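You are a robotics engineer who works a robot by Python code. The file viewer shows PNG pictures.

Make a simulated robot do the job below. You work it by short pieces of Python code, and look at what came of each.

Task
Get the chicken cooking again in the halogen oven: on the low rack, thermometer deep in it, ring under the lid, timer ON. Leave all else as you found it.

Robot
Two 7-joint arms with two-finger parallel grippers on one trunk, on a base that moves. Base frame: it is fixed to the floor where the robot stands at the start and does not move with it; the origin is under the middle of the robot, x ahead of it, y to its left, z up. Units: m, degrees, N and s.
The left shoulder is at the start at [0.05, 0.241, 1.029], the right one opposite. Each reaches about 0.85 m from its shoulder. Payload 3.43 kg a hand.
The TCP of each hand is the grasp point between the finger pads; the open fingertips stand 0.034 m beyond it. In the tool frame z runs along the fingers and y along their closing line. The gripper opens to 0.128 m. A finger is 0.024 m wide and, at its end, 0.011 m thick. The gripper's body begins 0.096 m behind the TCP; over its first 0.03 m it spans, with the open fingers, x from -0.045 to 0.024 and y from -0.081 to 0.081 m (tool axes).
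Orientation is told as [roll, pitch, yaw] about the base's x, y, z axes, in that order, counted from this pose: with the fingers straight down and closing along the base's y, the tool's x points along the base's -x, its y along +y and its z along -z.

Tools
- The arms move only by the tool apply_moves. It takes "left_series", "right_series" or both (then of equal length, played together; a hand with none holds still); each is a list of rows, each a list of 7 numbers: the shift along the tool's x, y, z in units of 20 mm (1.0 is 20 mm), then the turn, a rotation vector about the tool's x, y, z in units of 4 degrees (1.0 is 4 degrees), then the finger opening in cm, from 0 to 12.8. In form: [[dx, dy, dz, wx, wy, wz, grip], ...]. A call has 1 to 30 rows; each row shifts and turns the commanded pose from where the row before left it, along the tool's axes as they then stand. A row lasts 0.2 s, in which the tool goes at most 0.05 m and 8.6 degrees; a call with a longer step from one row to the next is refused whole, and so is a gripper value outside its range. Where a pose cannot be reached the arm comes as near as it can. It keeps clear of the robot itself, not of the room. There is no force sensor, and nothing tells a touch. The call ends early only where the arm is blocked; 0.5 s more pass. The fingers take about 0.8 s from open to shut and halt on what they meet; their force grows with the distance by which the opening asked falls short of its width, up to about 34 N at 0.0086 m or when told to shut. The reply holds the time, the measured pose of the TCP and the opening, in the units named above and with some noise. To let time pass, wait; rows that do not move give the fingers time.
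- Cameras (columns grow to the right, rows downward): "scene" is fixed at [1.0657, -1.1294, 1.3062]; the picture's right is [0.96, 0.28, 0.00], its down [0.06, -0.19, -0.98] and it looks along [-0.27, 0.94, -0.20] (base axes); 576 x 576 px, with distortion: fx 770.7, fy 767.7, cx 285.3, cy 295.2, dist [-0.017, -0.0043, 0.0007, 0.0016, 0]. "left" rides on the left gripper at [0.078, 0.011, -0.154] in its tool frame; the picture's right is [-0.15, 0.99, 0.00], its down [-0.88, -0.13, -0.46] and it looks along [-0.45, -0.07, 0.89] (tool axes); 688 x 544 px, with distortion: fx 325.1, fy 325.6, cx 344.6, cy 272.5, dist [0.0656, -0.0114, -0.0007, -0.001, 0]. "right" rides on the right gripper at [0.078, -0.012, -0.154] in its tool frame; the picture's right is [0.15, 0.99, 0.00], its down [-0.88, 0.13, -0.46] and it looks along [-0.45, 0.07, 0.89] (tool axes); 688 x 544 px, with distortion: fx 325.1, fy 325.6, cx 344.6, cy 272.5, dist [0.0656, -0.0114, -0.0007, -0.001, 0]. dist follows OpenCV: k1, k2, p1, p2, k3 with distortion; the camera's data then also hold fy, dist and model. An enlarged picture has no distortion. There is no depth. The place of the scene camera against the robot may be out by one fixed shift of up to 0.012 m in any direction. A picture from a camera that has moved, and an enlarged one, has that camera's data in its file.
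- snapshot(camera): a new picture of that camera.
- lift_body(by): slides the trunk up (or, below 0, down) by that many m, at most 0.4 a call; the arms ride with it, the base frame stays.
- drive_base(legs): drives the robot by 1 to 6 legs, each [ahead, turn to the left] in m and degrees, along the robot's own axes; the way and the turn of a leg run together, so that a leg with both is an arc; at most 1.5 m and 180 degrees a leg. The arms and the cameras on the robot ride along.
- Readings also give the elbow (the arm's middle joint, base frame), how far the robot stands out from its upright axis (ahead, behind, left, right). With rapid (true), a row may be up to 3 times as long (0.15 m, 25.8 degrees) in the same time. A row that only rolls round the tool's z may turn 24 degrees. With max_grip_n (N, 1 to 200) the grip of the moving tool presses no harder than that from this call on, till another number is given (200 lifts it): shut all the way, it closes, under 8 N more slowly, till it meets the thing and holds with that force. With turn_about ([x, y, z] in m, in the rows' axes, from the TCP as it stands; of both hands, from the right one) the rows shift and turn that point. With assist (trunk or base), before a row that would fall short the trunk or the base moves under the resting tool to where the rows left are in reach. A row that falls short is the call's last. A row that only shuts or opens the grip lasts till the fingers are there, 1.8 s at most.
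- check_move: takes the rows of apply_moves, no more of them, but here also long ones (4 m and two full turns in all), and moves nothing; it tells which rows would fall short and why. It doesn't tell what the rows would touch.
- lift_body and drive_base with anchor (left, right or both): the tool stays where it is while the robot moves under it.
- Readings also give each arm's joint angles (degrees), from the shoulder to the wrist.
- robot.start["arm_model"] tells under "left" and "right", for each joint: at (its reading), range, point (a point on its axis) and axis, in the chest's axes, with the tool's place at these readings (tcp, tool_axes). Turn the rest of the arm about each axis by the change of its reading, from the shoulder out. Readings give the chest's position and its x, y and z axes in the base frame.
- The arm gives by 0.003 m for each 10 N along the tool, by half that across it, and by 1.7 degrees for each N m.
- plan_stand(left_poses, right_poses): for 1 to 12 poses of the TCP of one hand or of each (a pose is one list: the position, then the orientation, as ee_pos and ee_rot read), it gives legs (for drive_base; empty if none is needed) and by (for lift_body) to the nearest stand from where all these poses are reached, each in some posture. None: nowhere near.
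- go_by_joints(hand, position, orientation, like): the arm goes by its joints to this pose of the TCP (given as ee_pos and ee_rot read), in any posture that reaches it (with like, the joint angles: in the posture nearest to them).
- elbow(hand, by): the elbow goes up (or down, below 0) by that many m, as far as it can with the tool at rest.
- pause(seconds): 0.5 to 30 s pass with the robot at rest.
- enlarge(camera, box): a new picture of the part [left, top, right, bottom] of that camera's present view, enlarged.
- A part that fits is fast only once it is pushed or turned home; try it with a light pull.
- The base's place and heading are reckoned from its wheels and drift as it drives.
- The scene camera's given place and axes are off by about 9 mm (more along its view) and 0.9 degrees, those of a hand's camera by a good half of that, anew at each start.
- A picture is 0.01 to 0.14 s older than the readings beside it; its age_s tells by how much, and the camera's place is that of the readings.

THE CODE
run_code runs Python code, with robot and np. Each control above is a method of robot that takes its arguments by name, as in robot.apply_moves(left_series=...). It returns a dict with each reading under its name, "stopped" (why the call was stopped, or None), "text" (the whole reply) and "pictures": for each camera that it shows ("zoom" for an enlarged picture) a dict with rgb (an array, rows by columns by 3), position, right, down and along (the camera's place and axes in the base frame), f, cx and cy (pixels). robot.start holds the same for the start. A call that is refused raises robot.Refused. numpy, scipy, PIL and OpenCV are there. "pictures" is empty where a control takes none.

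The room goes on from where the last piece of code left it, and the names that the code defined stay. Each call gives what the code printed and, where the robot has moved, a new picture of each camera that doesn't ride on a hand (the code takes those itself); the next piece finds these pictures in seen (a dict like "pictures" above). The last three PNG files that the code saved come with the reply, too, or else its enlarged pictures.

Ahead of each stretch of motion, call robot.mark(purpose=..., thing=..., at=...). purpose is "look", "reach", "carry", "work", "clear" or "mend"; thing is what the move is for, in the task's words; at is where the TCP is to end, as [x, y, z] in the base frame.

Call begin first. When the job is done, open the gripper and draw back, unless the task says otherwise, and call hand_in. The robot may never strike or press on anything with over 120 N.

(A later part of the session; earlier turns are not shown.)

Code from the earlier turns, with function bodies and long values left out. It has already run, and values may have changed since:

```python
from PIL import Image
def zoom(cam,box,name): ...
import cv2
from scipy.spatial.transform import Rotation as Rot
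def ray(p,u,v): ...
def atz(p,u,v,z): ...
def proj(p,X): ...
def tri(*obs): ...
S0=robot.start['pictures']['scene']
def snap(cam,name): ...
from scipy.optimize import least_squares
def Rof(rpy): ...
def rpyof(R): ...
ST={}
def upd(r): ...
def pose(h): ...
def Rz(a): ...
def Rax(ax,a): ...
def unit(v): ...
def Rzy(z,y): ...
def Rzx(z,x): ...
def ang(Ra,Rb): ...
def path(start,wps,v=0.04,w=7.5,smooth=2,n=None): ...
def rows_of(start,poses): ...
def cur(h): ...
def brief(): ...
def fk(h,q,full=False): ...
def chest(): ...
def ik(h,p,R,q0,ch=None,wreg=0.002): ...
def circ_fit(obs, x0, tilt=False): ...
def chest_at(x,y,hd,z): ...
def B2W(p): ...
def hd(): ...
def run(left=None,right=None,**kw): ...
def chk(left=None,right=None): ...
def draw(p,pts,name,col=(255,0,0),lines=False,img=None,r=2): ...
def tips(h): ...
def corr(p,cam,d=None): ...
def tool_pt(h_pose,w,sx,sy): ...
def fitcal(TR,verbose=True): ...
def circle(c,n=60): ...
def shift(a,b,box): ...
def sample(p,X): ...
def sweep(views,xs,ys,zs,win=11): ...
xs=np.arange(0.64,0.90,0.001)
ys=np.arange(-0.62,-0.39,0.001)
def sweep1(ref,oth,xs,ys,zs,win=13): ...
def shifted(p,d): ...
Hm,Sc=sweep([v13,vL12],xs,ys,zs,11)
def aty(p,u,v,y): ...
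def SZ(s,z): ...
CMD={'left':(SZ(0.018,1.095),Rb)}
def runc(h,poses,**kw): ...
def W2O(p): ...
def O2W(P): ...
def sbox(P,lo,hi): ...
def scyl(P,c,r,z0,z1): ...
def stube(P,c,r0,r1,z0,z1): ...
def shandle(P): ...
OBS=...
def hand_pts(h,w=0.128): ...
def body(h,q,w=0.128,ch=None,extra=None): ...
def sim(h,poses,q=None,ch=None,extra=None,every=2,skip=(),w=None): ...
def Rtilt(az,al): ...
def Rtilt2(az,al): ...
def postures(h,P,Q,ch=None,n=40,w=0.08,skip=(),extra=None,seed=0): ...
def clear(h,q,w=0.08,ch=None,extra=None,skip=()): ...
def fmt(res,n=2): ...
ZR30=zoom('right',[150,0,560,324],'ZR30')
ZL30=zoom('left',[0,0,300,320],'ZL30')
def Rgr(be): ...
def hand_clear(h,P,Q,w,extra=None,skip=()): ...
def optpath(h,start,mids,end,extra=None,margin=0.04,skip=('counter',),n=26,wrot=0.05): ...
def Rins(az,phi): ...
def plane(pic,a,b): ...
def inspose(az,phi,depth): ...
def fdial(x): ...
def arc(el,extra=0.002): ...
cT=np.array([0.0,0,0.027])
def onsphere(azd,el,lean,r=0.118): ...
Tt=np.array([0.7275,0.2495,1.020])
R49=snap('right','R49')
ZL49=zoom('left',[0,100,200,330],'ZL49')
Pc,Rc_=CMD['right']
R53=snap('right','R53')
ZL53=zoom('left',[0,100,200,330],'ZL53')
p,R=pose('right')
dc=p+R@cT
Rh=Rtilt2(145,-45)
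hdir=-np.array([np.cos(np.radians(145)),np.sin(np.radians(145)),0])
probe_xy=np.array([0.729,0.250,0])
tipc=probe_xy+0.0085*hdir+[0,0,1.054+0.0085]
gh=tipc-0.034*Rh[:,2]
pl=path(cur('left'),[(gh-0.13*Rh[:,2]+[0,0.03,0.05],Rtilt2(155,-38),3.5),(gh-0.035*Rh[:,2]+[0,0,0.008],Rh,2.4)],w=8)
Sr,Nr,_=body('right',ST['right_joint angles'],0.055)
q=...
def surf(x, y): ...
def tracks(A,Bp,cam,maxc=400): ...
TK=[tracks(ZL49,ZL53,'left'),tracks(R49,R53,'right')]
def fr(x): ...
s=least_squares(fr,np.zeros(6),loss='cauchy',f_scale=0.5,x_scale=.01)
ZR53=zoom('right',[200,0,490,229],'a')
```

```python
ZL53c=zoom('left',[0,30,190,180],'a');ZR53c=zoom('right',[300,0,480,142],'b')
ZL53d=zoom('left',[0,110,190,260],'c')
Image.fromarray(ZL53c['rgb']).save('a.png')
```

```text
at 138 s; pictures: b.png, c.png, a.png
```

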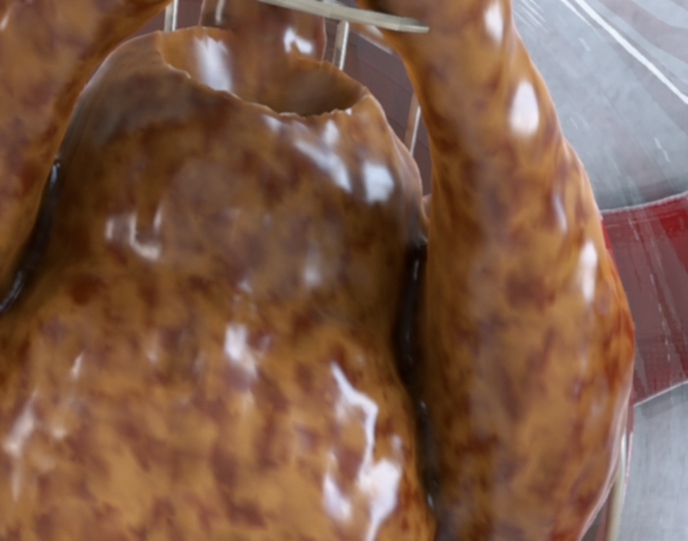

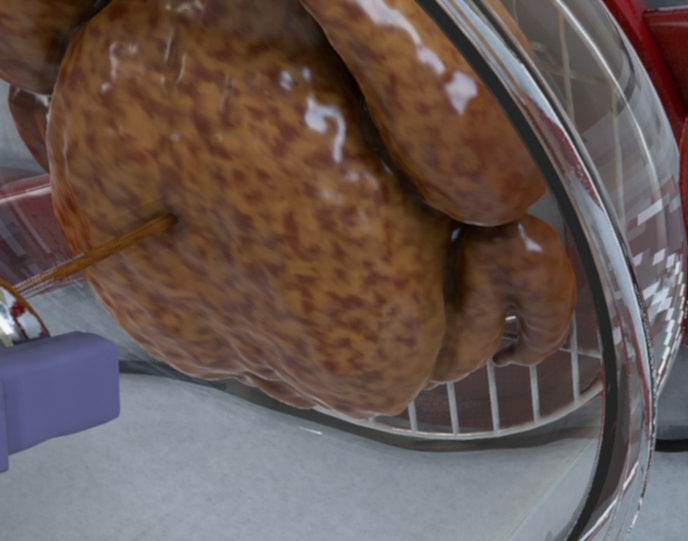

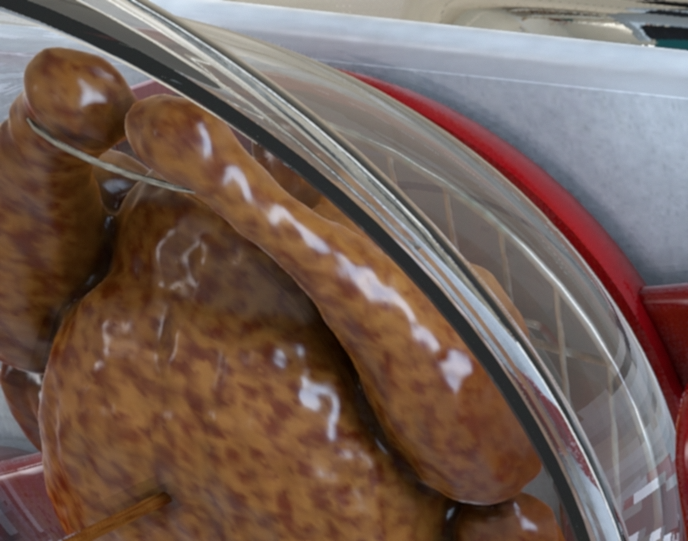

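```python
print('string+ now',tri((corr(ZR53c,'right'),428,29),(corr(ZL53c,'left'),195,191)),'first',tri((corr(ZR30,'right'),455,182),(corr(ZL30,'left'),85,158)))
print('entry now',tri((corr(ZR53,'right'),320,393),(corr(ZL53d,'left'),176,219)))
print('crease+ now',tri((corr(ZR53,'right'),503,358),(corr(ZL53d,'left'),455,232)),'first',tri((corr(ZR30,'right'),415,314),(corr(ZL30,'left'),222,298)))
print('neck now',atz(corr(ZL53d,'left'),310,407,1.005),'first',atz(corr(ZL30,'left'),175,392,1.005))
print('string+ R49',tri((corr(R49,'right'),388,23),(corr(ZL30,'left'),85,158)))
```

```text
string+ now (array([0.6298, 0.2999, 1.0669]), array([0.0016, 0.0016])) first (array([0.6383, 0.2843, 1.064 ]), array([0.0013, 0.0013]))
entry now (array([0.7251, 0.2503, 1.0541]), array([0.0026, 0.0026]))
crease+ now (array([0.7339, 0.3167, 1.0121]), array([0.0051, 0.0051])) first (array([0.7374, 0.3154, 1.0131]), array([0.0035, 0.0035]))
neck now [0.8229 0.2345 1.005 ] first [0.8354 0.2484 1.005 ]
string+ R49 (array([0.6384, 0.2844, 1.0641]), array([0.0011, 0.0011]))
at 138 s; pictures: none, as the robot has not moved
```

```python
Pc,Rc_=CMD['right'];hx=np.array([np.cos(np.radians(-15)),np.sin(np.radians(-15)),0])
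seq=[(0,0.006),(0.001,0.012),(0.006,0.018),(0.013,0.024),(0.02,0.03),(0.026,0.036),(0.029,0.043),(0.03,0.052),(0.03,0.06)]
runc('right',[(Pc+hx*a_+[0,0,b_],Rc_,0) for a_,b_ in seq])
R54=snap('right','R54');ZR54=zoom('right',[200,0,490,300],'ZR54');ZL54=zoom('left',[0,0,300,320],'ZL54');ZS54=zoom('scene',[270,150,430,310],'ZS54')
```

```text
right [0.7566 0.244  1.2239] [0.0, -12.1, -11.2] w 0.0521 dev [-0.487   2.385  -1.4745] 0.1
at 140 s; pictures: scene, ZR54.png, ZL54.png, ZS54.png
```

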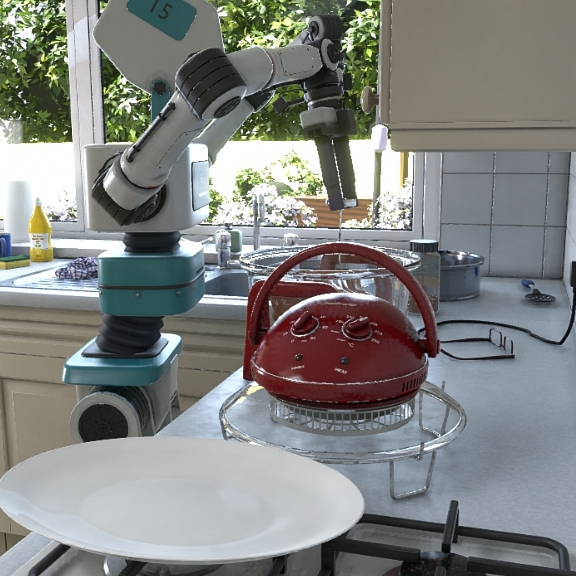

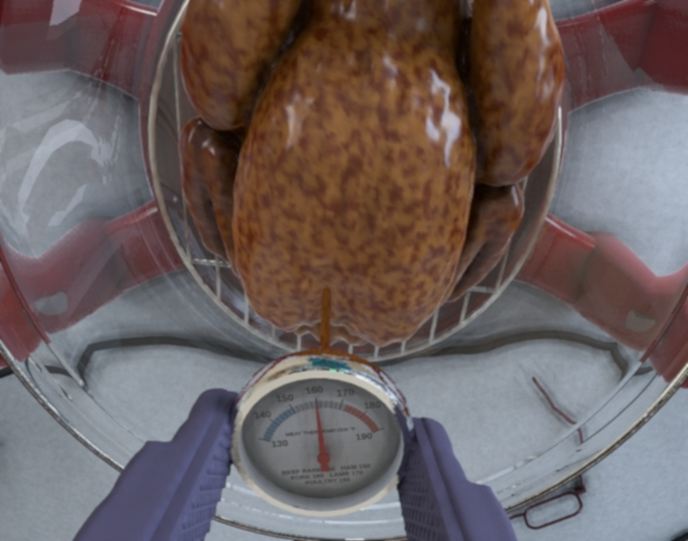

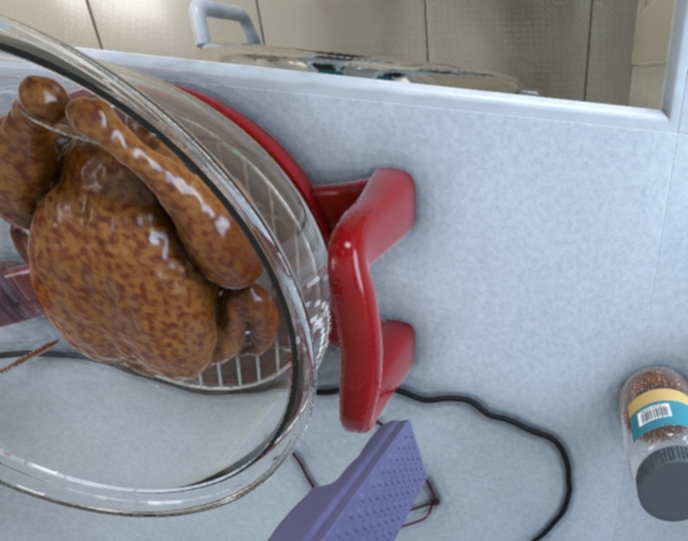

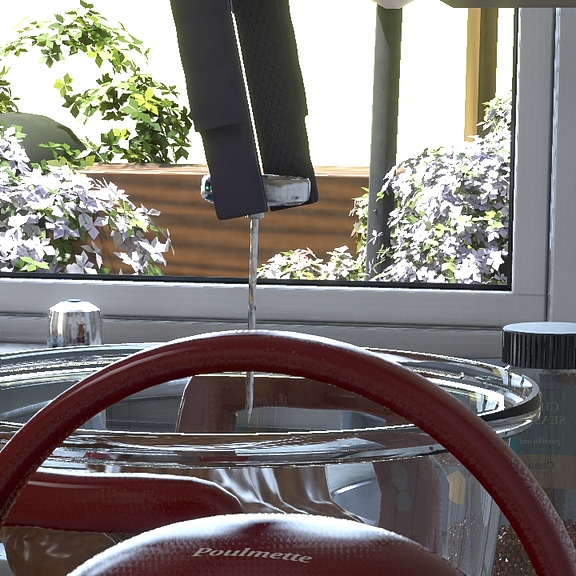

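```python
p,R=pose('right');zs=corr(ZS54,'scene');zr=corr(ZR54,'right');zl=corr(ZL54,'left')
n1=plane(zs,(254,218),(249,415));n2=plane(zr,(327,288),(325,350));n3=plane(zl,(58,341),(2,371))
for a_,b_ in((n1,n2),(n1,n3)):
    d=unit(np.cross(a_,b_));d*=-np.sign(d[2]);print(d,R.T@d)
tip,e=tri((zr,327,287),(zl,58,341));print('tip',tip,e,R.T@(tip-p))
d=unit(np.cross(n1,n2));d*=-np.sign(d[2]);dT=R.T@d;tipT=np.array([0,0,0.027])+0.118*dT;print(tipT)
# lid guard height against its glass rim
s0=corr(S0,'scene')
def at_r(pic,u,v,c,r):
    o,dd=ray(pic,u,v);oc=o[:2]-c;A=dd[:2]@dd[:2];B_=2*oc@dd[:2];C_=oc@oc-r*r;t=(-B_-np.sqrt(B_*B_-4*A*C_))/(2*A);return o+t*dd
lc=atz(s0,343.5,416,0.9715)[:2];print(lc)
print('glass front bottom',at_r(s0,345,464,lc,0.157),'guard bottom',at_r(s0,343,435,lc,0.092))
```

```text
[-0.0052 -0.0245 -0.9997] [ 0.2098 -0.0251  0.9774]
[-0.0084 -0.0086 -0.9999] [ 0.216  -0.0101  0.9763]
tip [0.7537 0.2425 1.0887] [0.0018 0.0018] [ 0.0308 -0.002   0.1316]
[ 0.0248 -0.003   0.1423]
[ 0.8867 -0.2203]
glass front bottom [ 0.9194 -0.3739  0.9746] guard bottom [ 0.9042 -0.3106  0.9819]
at 140 s; pictures: none, as the robot has not moved
```

```python
dT=unit([0.212,-0.018,0.977]);tipT=np.array([0.026,-0.002,0.140])
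p,R=pose('right');dn=R@dT;ax=np.cross(dn,[0,0,-1]);Rv=Rot.from_rotvec(ax).as_matrix()@R
def vp(z): return np.array([0.743,0.268,z])-Rv@tipT
CMD['right']=pose('right')
robot.mark(purpose="work",thing="thermometer",at=[float(x) for x in vp(1.01)])
pr=path(cur('right'),[(vp(1.068),Rv,0)],n=3)+[(vp(z),Rv,0) for z in(1.061,1.054,1.046,1.038,1.03,1.024,1.021)]
runc('right',pr)
R55=snap('right','R55');ZR55=zoom('right',[200,0,490,300],'ZR55');ZL55=zoom('left',[0,110,190,260],'ZL55')
```

```text
right [0.7383 0.267  1.1665] [1.2, -12.1, -11.5] w 0.0521 dev [-0.3931 -1.2794  3.1576] 0.2
at 142 s; pictures: scene, R55.png, ZR55.png, ZL55.png
```

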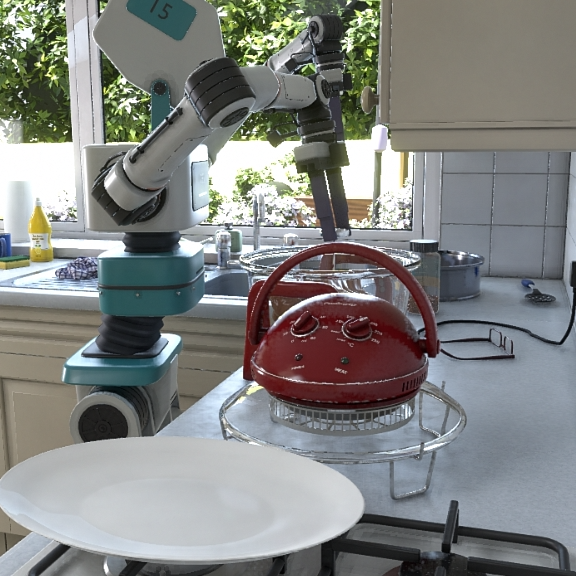

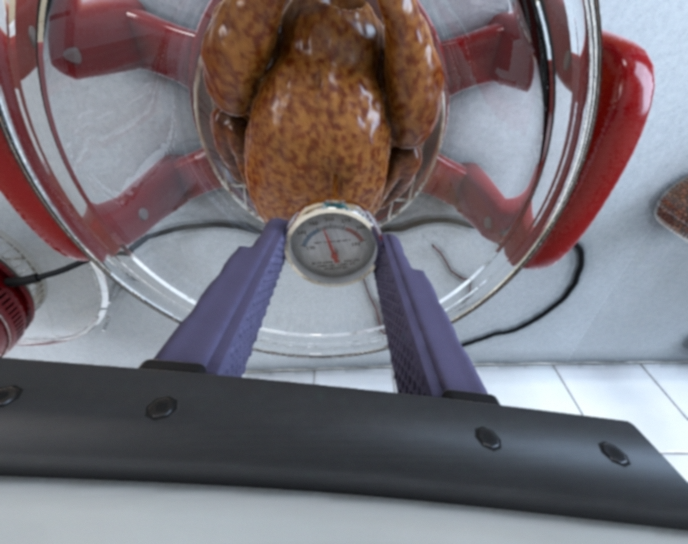

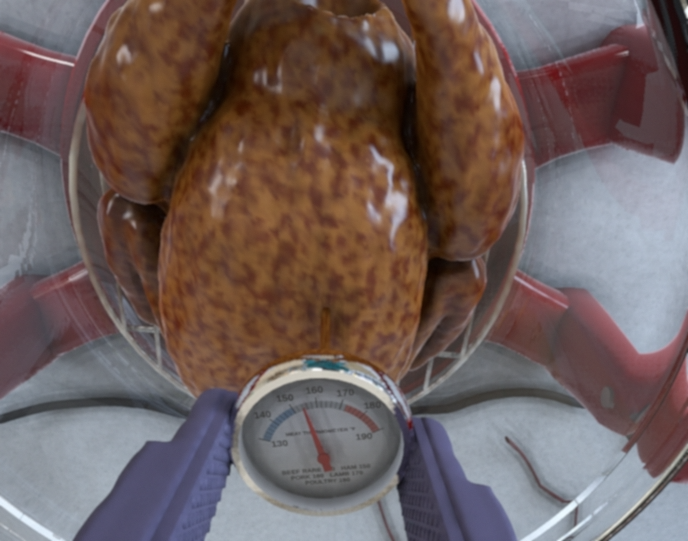

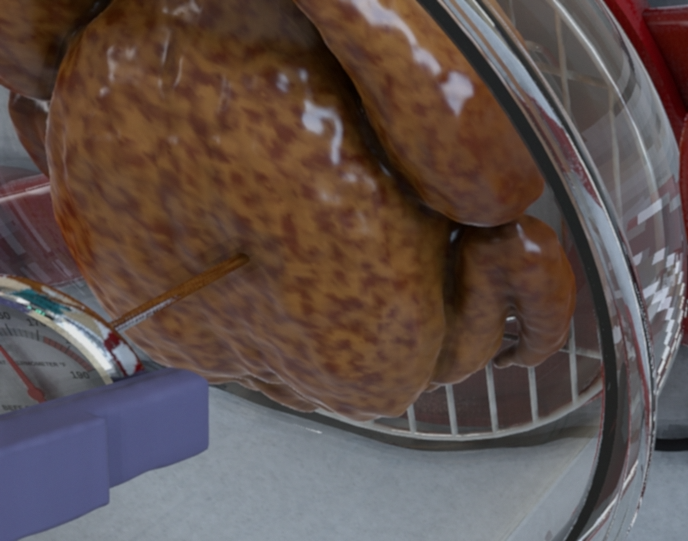

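```python
import inspect
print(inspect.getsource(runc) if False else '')
print(CMD['right'], vp(1.021), Rv)
brief()
p=snap('right','R40'); p2=snap('left','L40'); 
z=zoom('scene',[100,250,330,480],'ZS40')
```

```text
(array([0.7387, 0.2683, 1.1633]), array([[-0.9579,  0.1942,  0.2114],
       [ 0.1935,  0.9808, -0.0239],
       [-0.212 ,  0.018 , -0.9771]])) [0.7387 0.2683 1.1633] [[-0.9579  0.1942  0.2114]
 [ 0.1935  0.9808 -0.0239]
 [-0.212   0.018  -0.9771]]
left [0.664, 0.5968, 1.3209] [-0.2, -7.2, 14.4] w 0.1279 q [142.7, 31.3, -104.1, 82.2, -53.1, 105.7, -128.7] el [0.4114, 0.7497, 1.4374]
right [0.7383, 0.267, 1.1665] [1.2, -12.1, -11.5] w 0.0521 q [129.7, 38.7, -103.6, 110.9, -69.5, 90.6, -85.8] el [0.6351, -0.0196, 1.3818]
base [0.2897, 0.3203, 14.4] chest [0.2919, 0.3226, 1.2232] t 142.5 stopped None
at 142 s; pictures: R40.png, L40.png, ZS40.png
```

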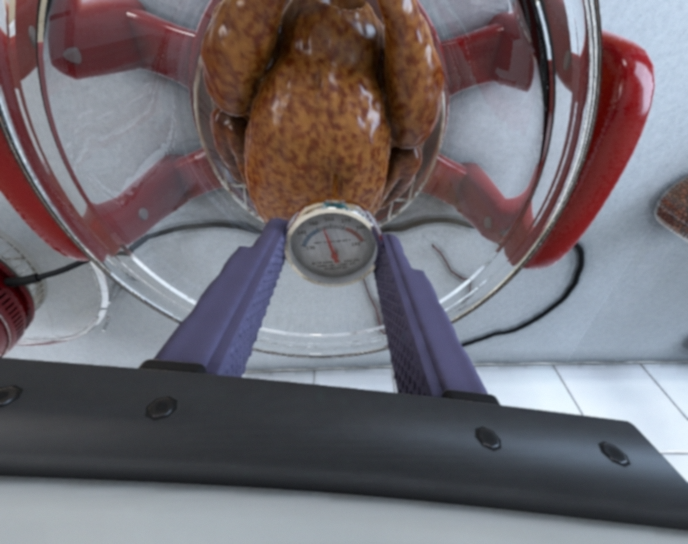

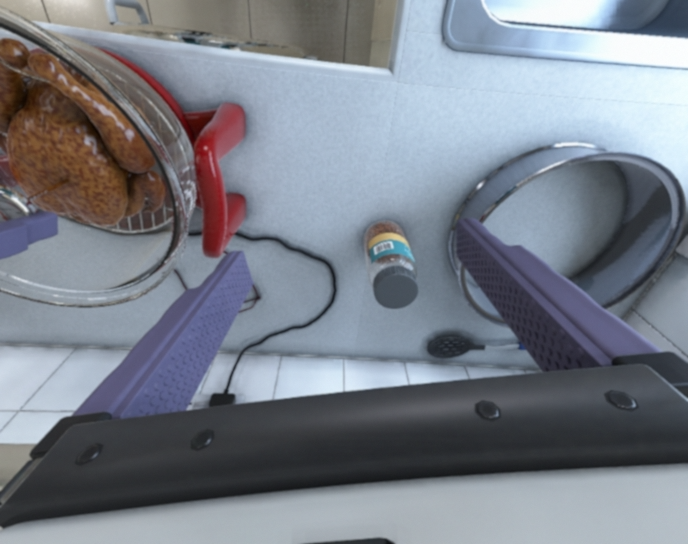

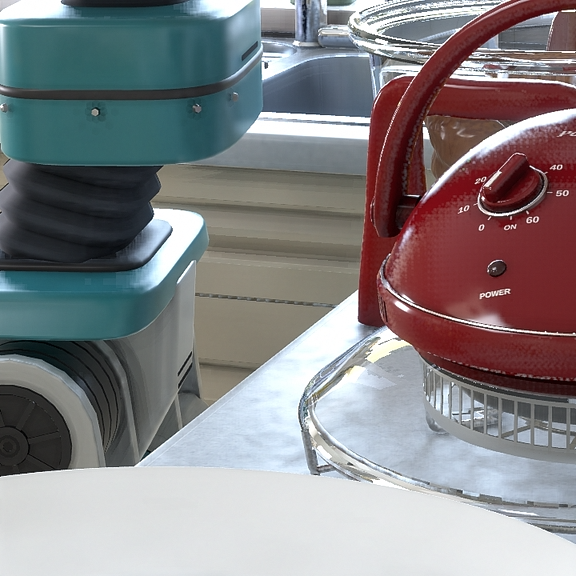

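```python
robot.mark(purpose='work',thing='thermometer',at=[float(x) for x in vp(1.0)])
runc('right',[(vp(1.016),Rv,0),(vp(1.011),Rv,0)])
brief()
p=snap('right','R41'); p2=snap('left','L41'); p3=snap('scene','S41')
```

```text
right [0.7377 0.2681 1.1563] [1.1, -12.4, -11.5] w 0.0521 dev [-0.9931 -0.1794  2.9576] 0.2
left [0.6639, 0.5965, 1.3209] [-0.1, -7.2, 14.4] w 0.1279 q [142.7, 31.3, -104.1, 82.2, -53.1, 105.7, -128.7] el [0.4114, 0.7497, 1.4374]
right [0.7377, 0.2681, 1.1563] [1.1, -12.4, -11.5] w 0.0521 q [128.8, 38.7, -104.0, 112.1, -70.7, 89.7, -84.8] el [0.6392, -0.0238, 1.3825]
base [0.2897, 0.3203, 14.4] chest [0.2918, 0.3225, 1.2232] t 143.3 stopped None
at 143 s; pictures: scene, R41.png, L41.png, S41.png
```

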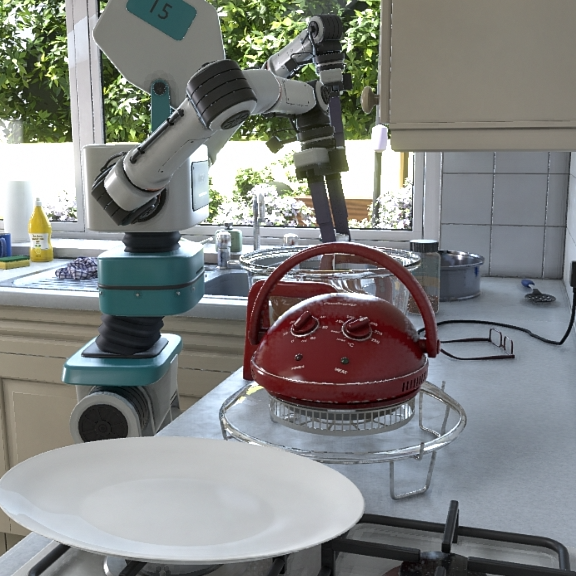

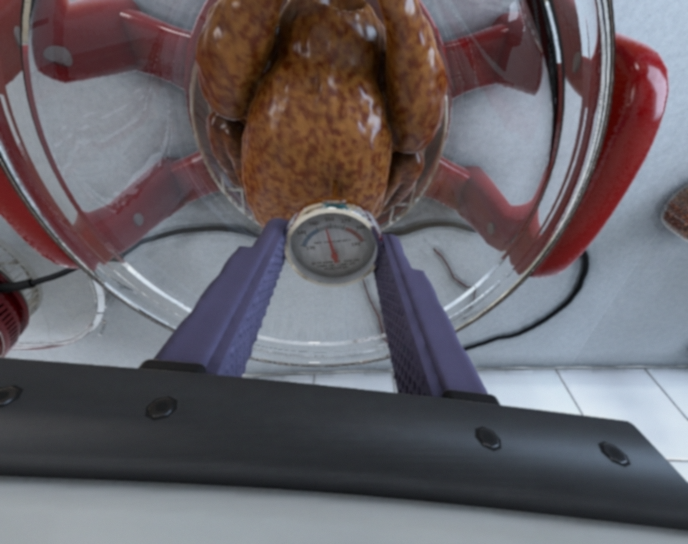

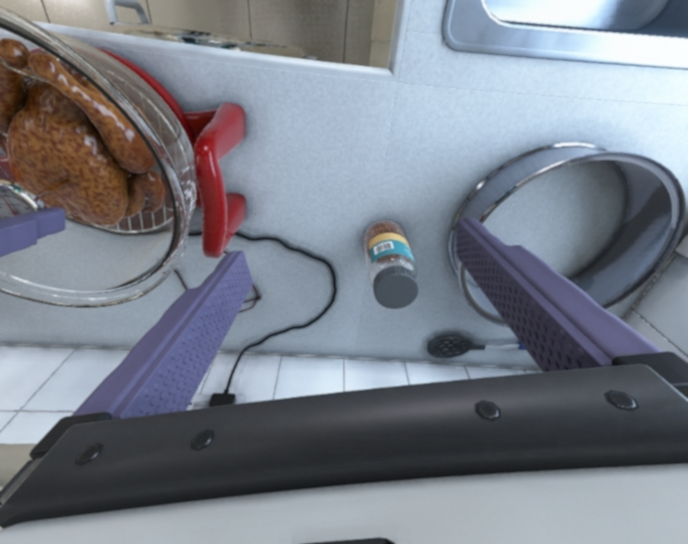

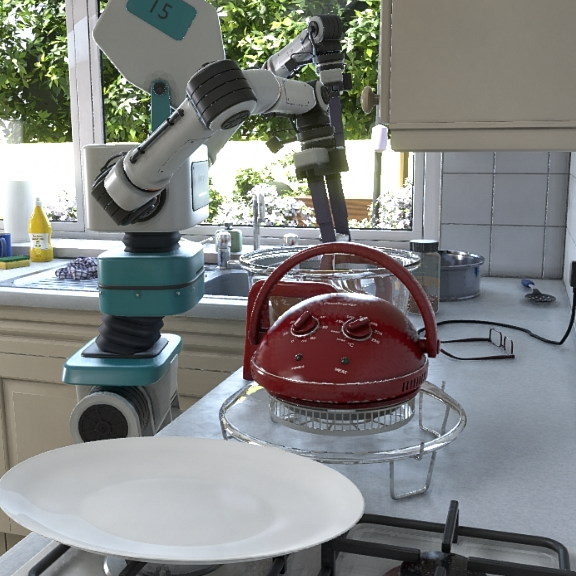

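```python
runc('right',[(vp(1.006),Rv,0),(vp(1.001),Rv,0)])
p=snap('right','R42'); z=zoom('left',[0,120,140,260],'ZL42')
```

```text
right [0.7381 0.2687 1.153 ] [1.1, -12.4, -11.5] w 0.0521 dev [-0.5931  0.4206  9.6576] 0.2
at 144 s; pictures: scene, R42.png, ZL42.png
```

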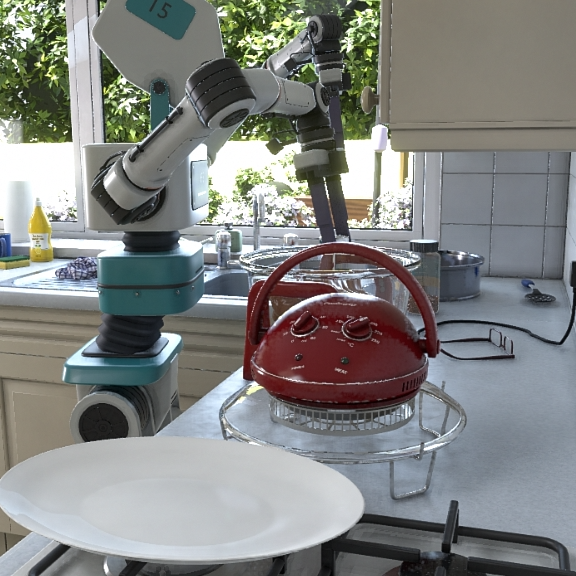

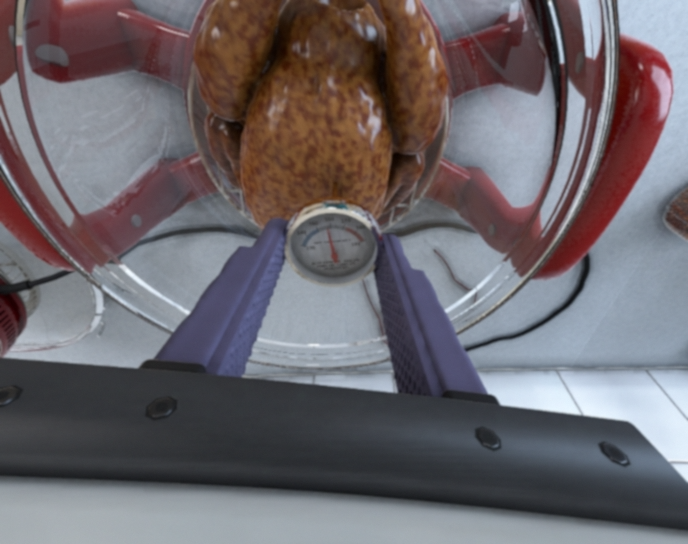

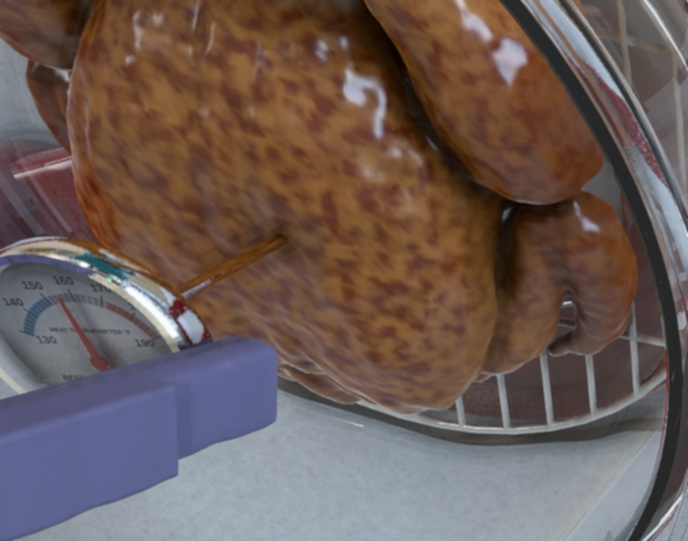

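```python
runc('right',[(vp(1.0065),Rv,0),(vp(1.0100),Rv,0),(vp(1.0100),Rv,0)])
robot.mark(purpose='clear',thing='thermometer',at=[float(x) for x in vp(1.01)])
runc('right',[(vp(1.0100),Rv,6.2),(vp(1.0100),Rv,6.2)])
p=snap('right','R43'); z=zoom('left',[0,120,140,260],'ZL43')
```

```text
right [0.7379 0.2685 1.1557] [1.2, -12.4, -11.5] w 0.0521 dev [-0.7931  0.2206  3.3576] 0.2
right [0.7396 0.268  1.153 ] [1.1, -12.4, -11.5] w 0.0621 dev [ 0.9069 -0.2794  0.6576] 0.2
at 146 s; pictures: scene, R43.png, ZL43.png
```

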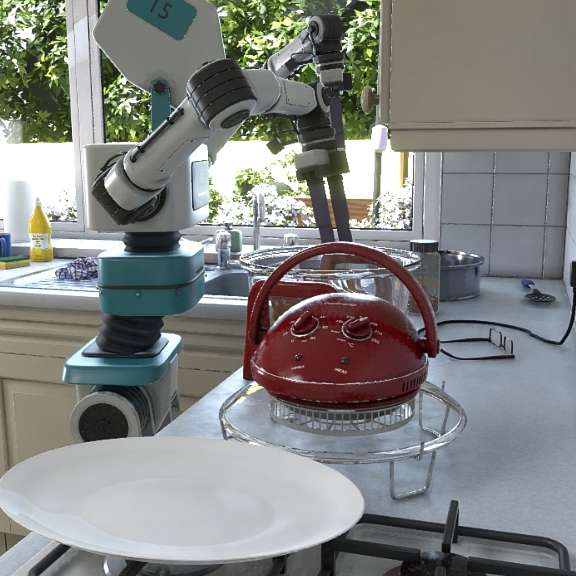

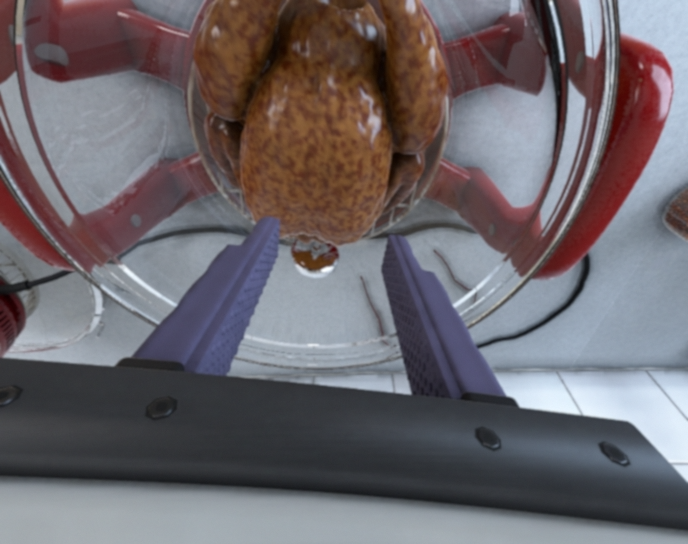

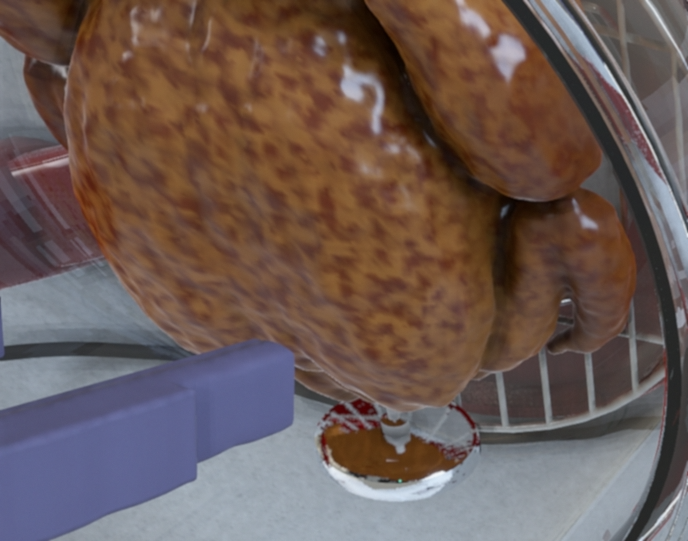

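```python
zr=zoom('right',[270,205,365,295],'ZR44'); zl=zoom('left',[50,185,112,240],'ZL44'); pl=snap('left','L44')
import inspect
```

```text
at 146 s; pictures: ZR44.png, ZL44.png, L44.png
```

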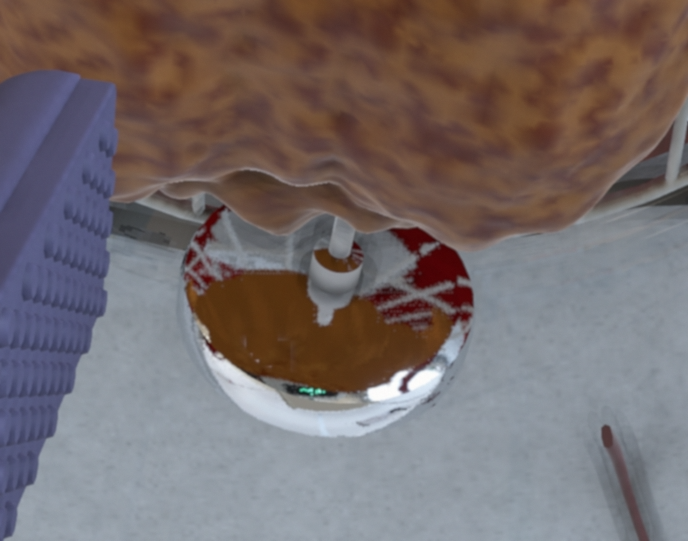

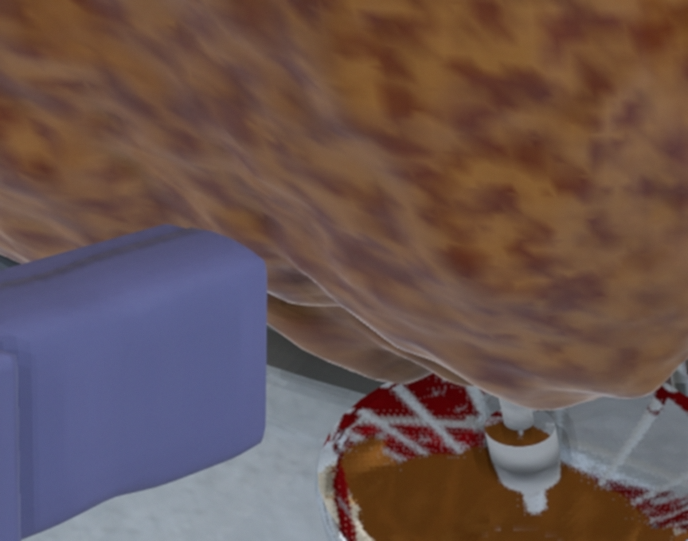

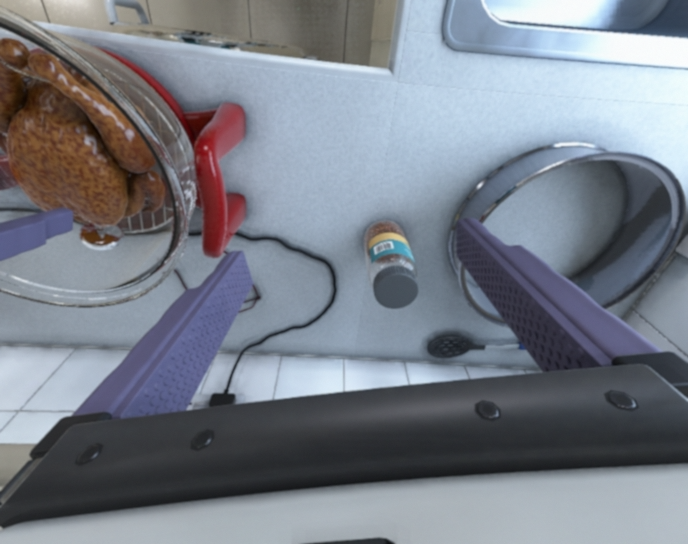

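```python
print(zr.keys())
import dis
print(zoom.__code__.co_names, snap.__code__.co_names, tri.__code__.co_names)
a=corr(zr,'right'); b=corr(zl,'left')
X=tri((a,337,261),(b,520,435)); print(X)
X2=tri((a,334,290),(b,526,468)); print(X2)
X=np.array(X[0] if isinstance(X,tuple) else X)
anc=np.array([0.743,0.268,1.014])
print(np.linalg.norm(X-anc), X-anc)
```

```text
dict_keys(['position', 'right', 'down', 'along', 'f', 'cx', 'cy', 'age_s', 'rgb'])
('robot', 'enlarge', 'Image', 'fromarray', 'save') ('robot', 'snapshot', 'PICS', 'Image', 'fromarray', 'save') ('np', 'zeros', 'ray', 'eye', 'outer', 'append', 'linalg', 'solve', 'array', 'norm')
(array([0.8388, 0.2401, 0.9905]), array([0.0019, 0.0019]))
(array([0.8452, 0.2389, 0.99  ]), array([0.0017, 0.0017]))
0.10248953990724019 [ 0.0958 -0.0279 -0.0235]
at 146 s; pictures: none, as the robot has not moved
```

```python
import os, glob
fs=sorted(glob.glob('*.png'),key=os.path.getmtime)
print(os.getcwd()); print(fs[-70:])
```

```text
/workdir/runs/start0
['ZS31.png', 'R32.png', 'R33.png', 'R34.png', 'L34.png', 'ZS34.png', 'ZL34.png', 'ZS34b.png', 'R35.png', 'ZL35.png', 'R36.png', 'ZL36.png', 'R37.png', 'ZL37.png', 'R38.png', 'ZL38.png', 'ZL38b.png', 'R39.png', 'ZL39.png', 'ZR40.png', 'ZL40.png', 'ZR40b.png', 'ZL40b.png', 'ZR41.png', 'ZL41.png', 'R44.png', 'R45.png', 'ZL45.png', 'R46.png', 'ZL46.png', 'R47.png', 'ZL47.png', 'R48.png', 'ZL48.png', 'R49.png', 'ZL49.png', 'ZS49.png', 'R50.png', 'ZS50.png', 'R51.png', 'ZS51.png', 'ZL51.png', 'R52.png', 'ZS52.png', 'ZL52.png', 'R53.png', 'ZL53.png', 'b.png', 'c.png', 'a.png', 'R54.png', 'ZR54.png', 'ZL54.png', 'ZS54.png', 'R55.png', 'ZR55.png', 'ZL55.png', 'R40.png', 'L40.png', 'ZS40.png', 'R41.png', 'L41.png', 'S41.png', 'R42.png', 'ZL42.png', 'R43.png', 'ZL43.png', 'ZR44.png', 'ZL44.png',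 'L44.png']
at 146 s; pictures: none, as the robot has not moved
```

```python
from PIL import Image, ImageDraw
def mosaic(names,out,cols=4,w=430,h=340):
    rows=(len(names)+cols-1)//cols
    M=Image.new('RGB',(cols*w,rows*h))
    for i,n in enumerate(names):
        im=Image.open(n+'.png').convert('RGB').resize((w,h)); ImageDraw.Draw(im).text((5,5),n,fill=(255,255,0))
        M.paste(im,((i%cols)*w,(i//cols)*h))
    M.save(out+'.png')
mosaic(['ZL35','ZL36','ZL37','ZL38','ZL39','ZL40','ZL41','ZL45','ZL46','ZL47','ZL48','ZL49'],'m1')
mosaic(['R35','R36','R37','R38','R39','R44','R45','R46','R47','R48','R49','R50'],'m2')
mosaic(['ZL51','ZL52','ZL53','ZL54','R51','R52','R53','ZR54'],'m3')
```

```text
at 146 s; pictures: m1.png, m2.png, m3.png
```

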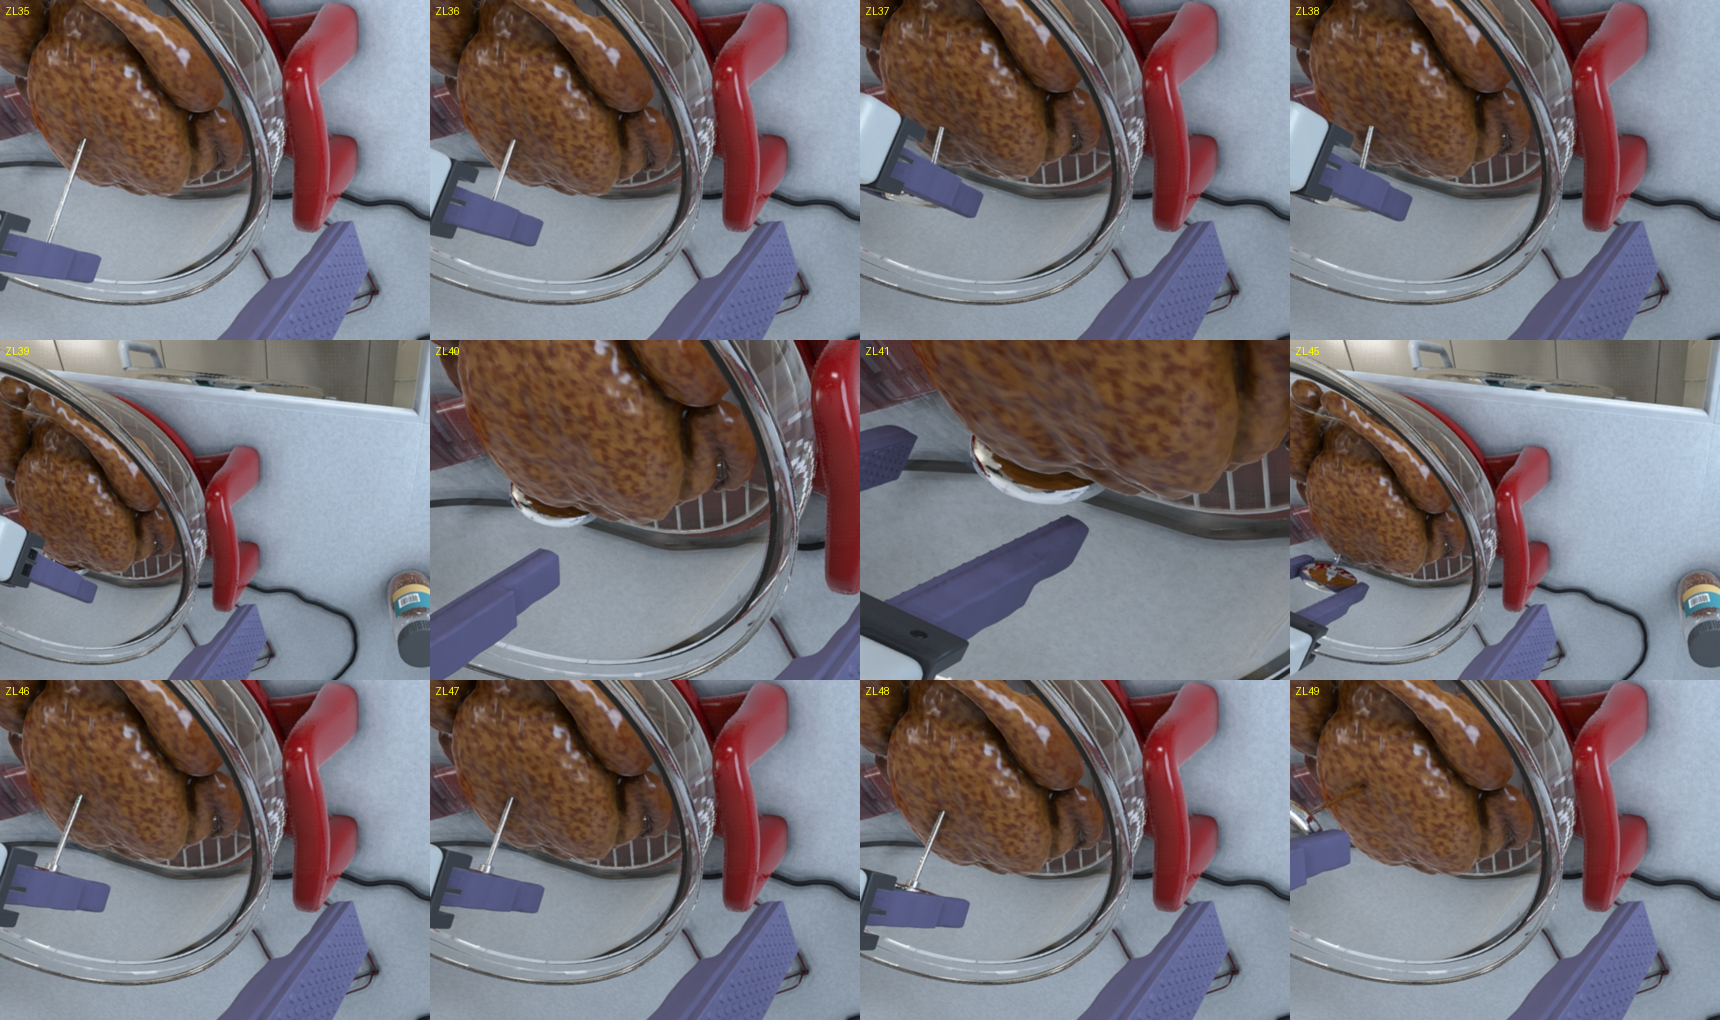

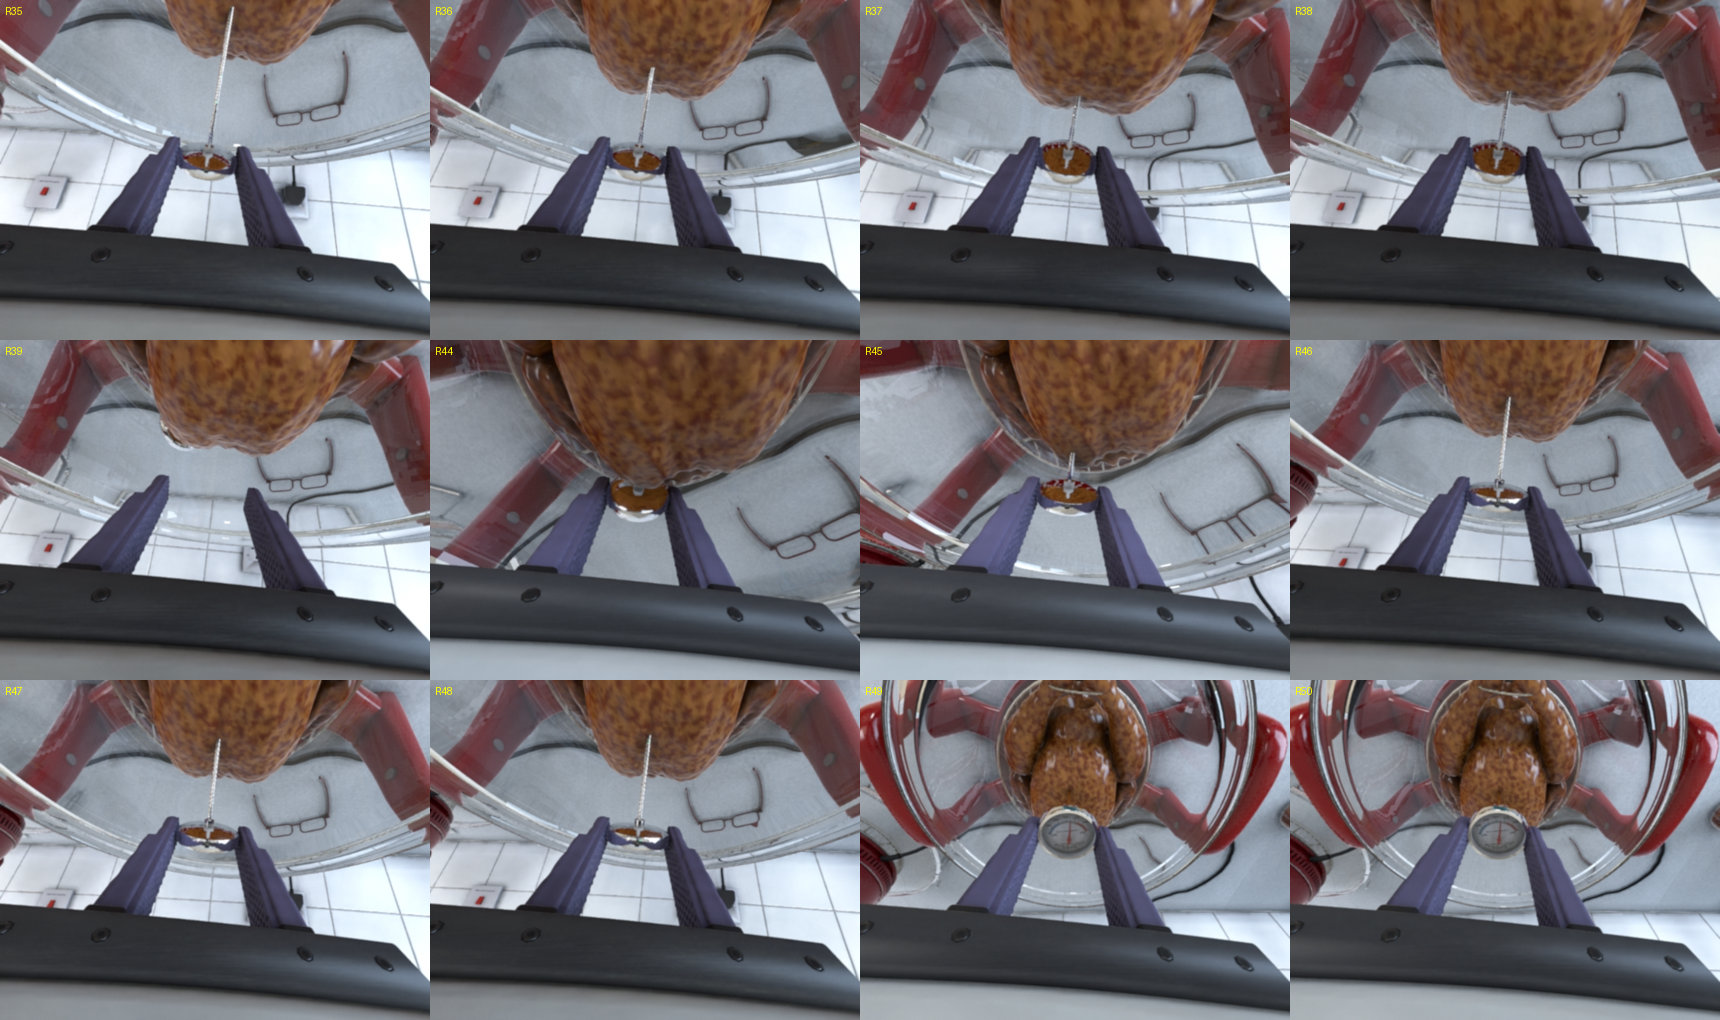

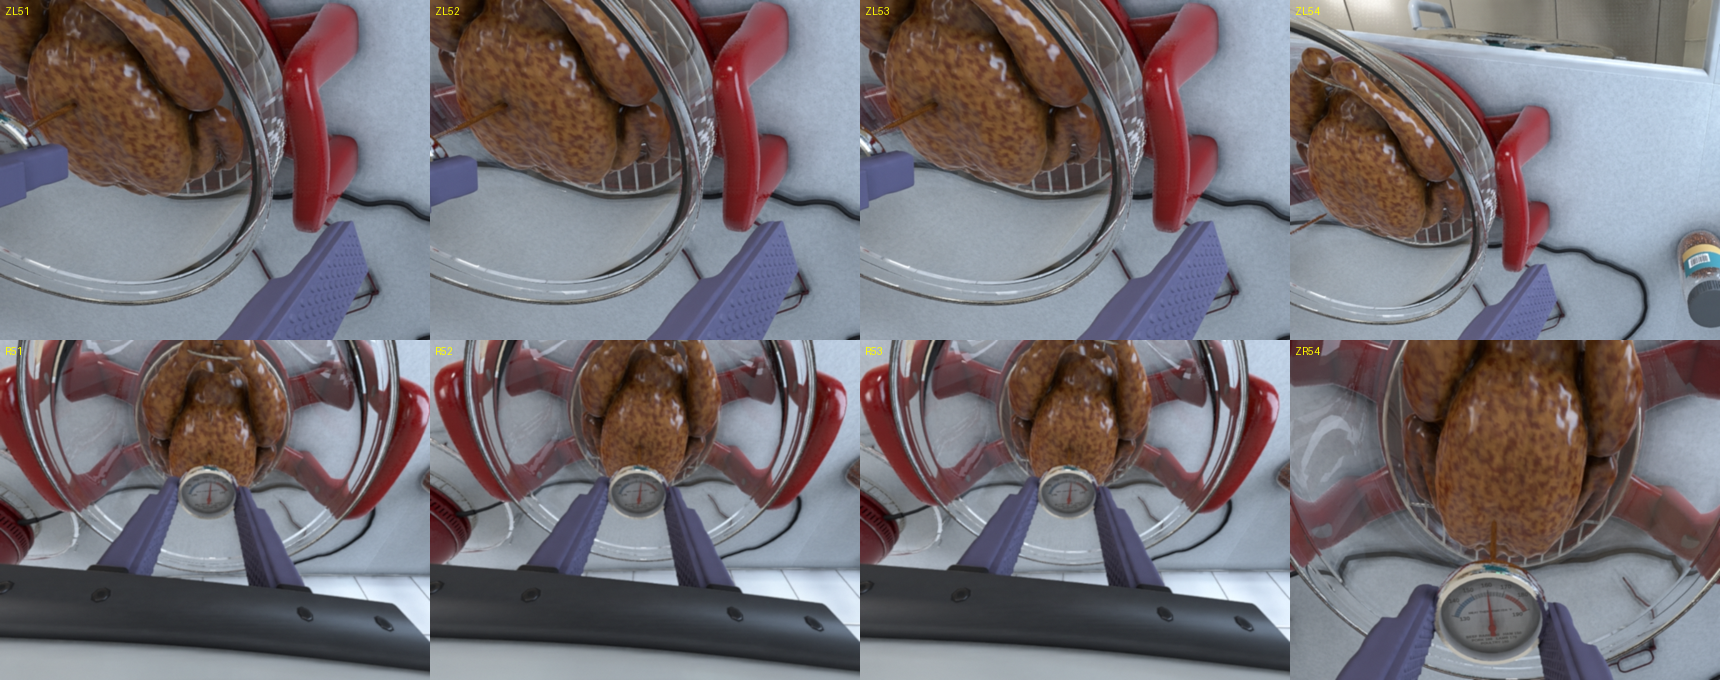

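```python
zl=zoom('left',[430,110,688,340],'ZLr1'); zs=zoom('scene',[410,225,500,315],'ZSr1')
print(zl['position'])
for k,v in OBS.items(): print(k,v)
```

```text
[0.5702 0.5843 1.4625]
pelmet <function <lambda> at 0x7f9c7c359300>
door <function <lambda> at 0x7f9c7c3593a0>
knob <function <lambda> at 0x7f9c7c3591c0>
knob2 <function <lambda> at 0x7f9c7c3589a0>
dome <function <lambda> at 0x7f9c7c359440>
glass <function <lambda> at 0x7f9c7c358ea0>
handle <function shandle at 0x7f9c7c359260>
bowl <function <lambda> at 0x7f9c7c358f40>
grips <function <lambda> at 0x7f9c7c358fe0>
jar <function <lambda> at 0x7f9c7c358e00>
counter <function <lambda> at 0x7f9c7c358d60>
wall <function <lambda> at 0x7f9c7c359080>
at 146 s; pictures: ZLr1.png, ZSr1.png
```

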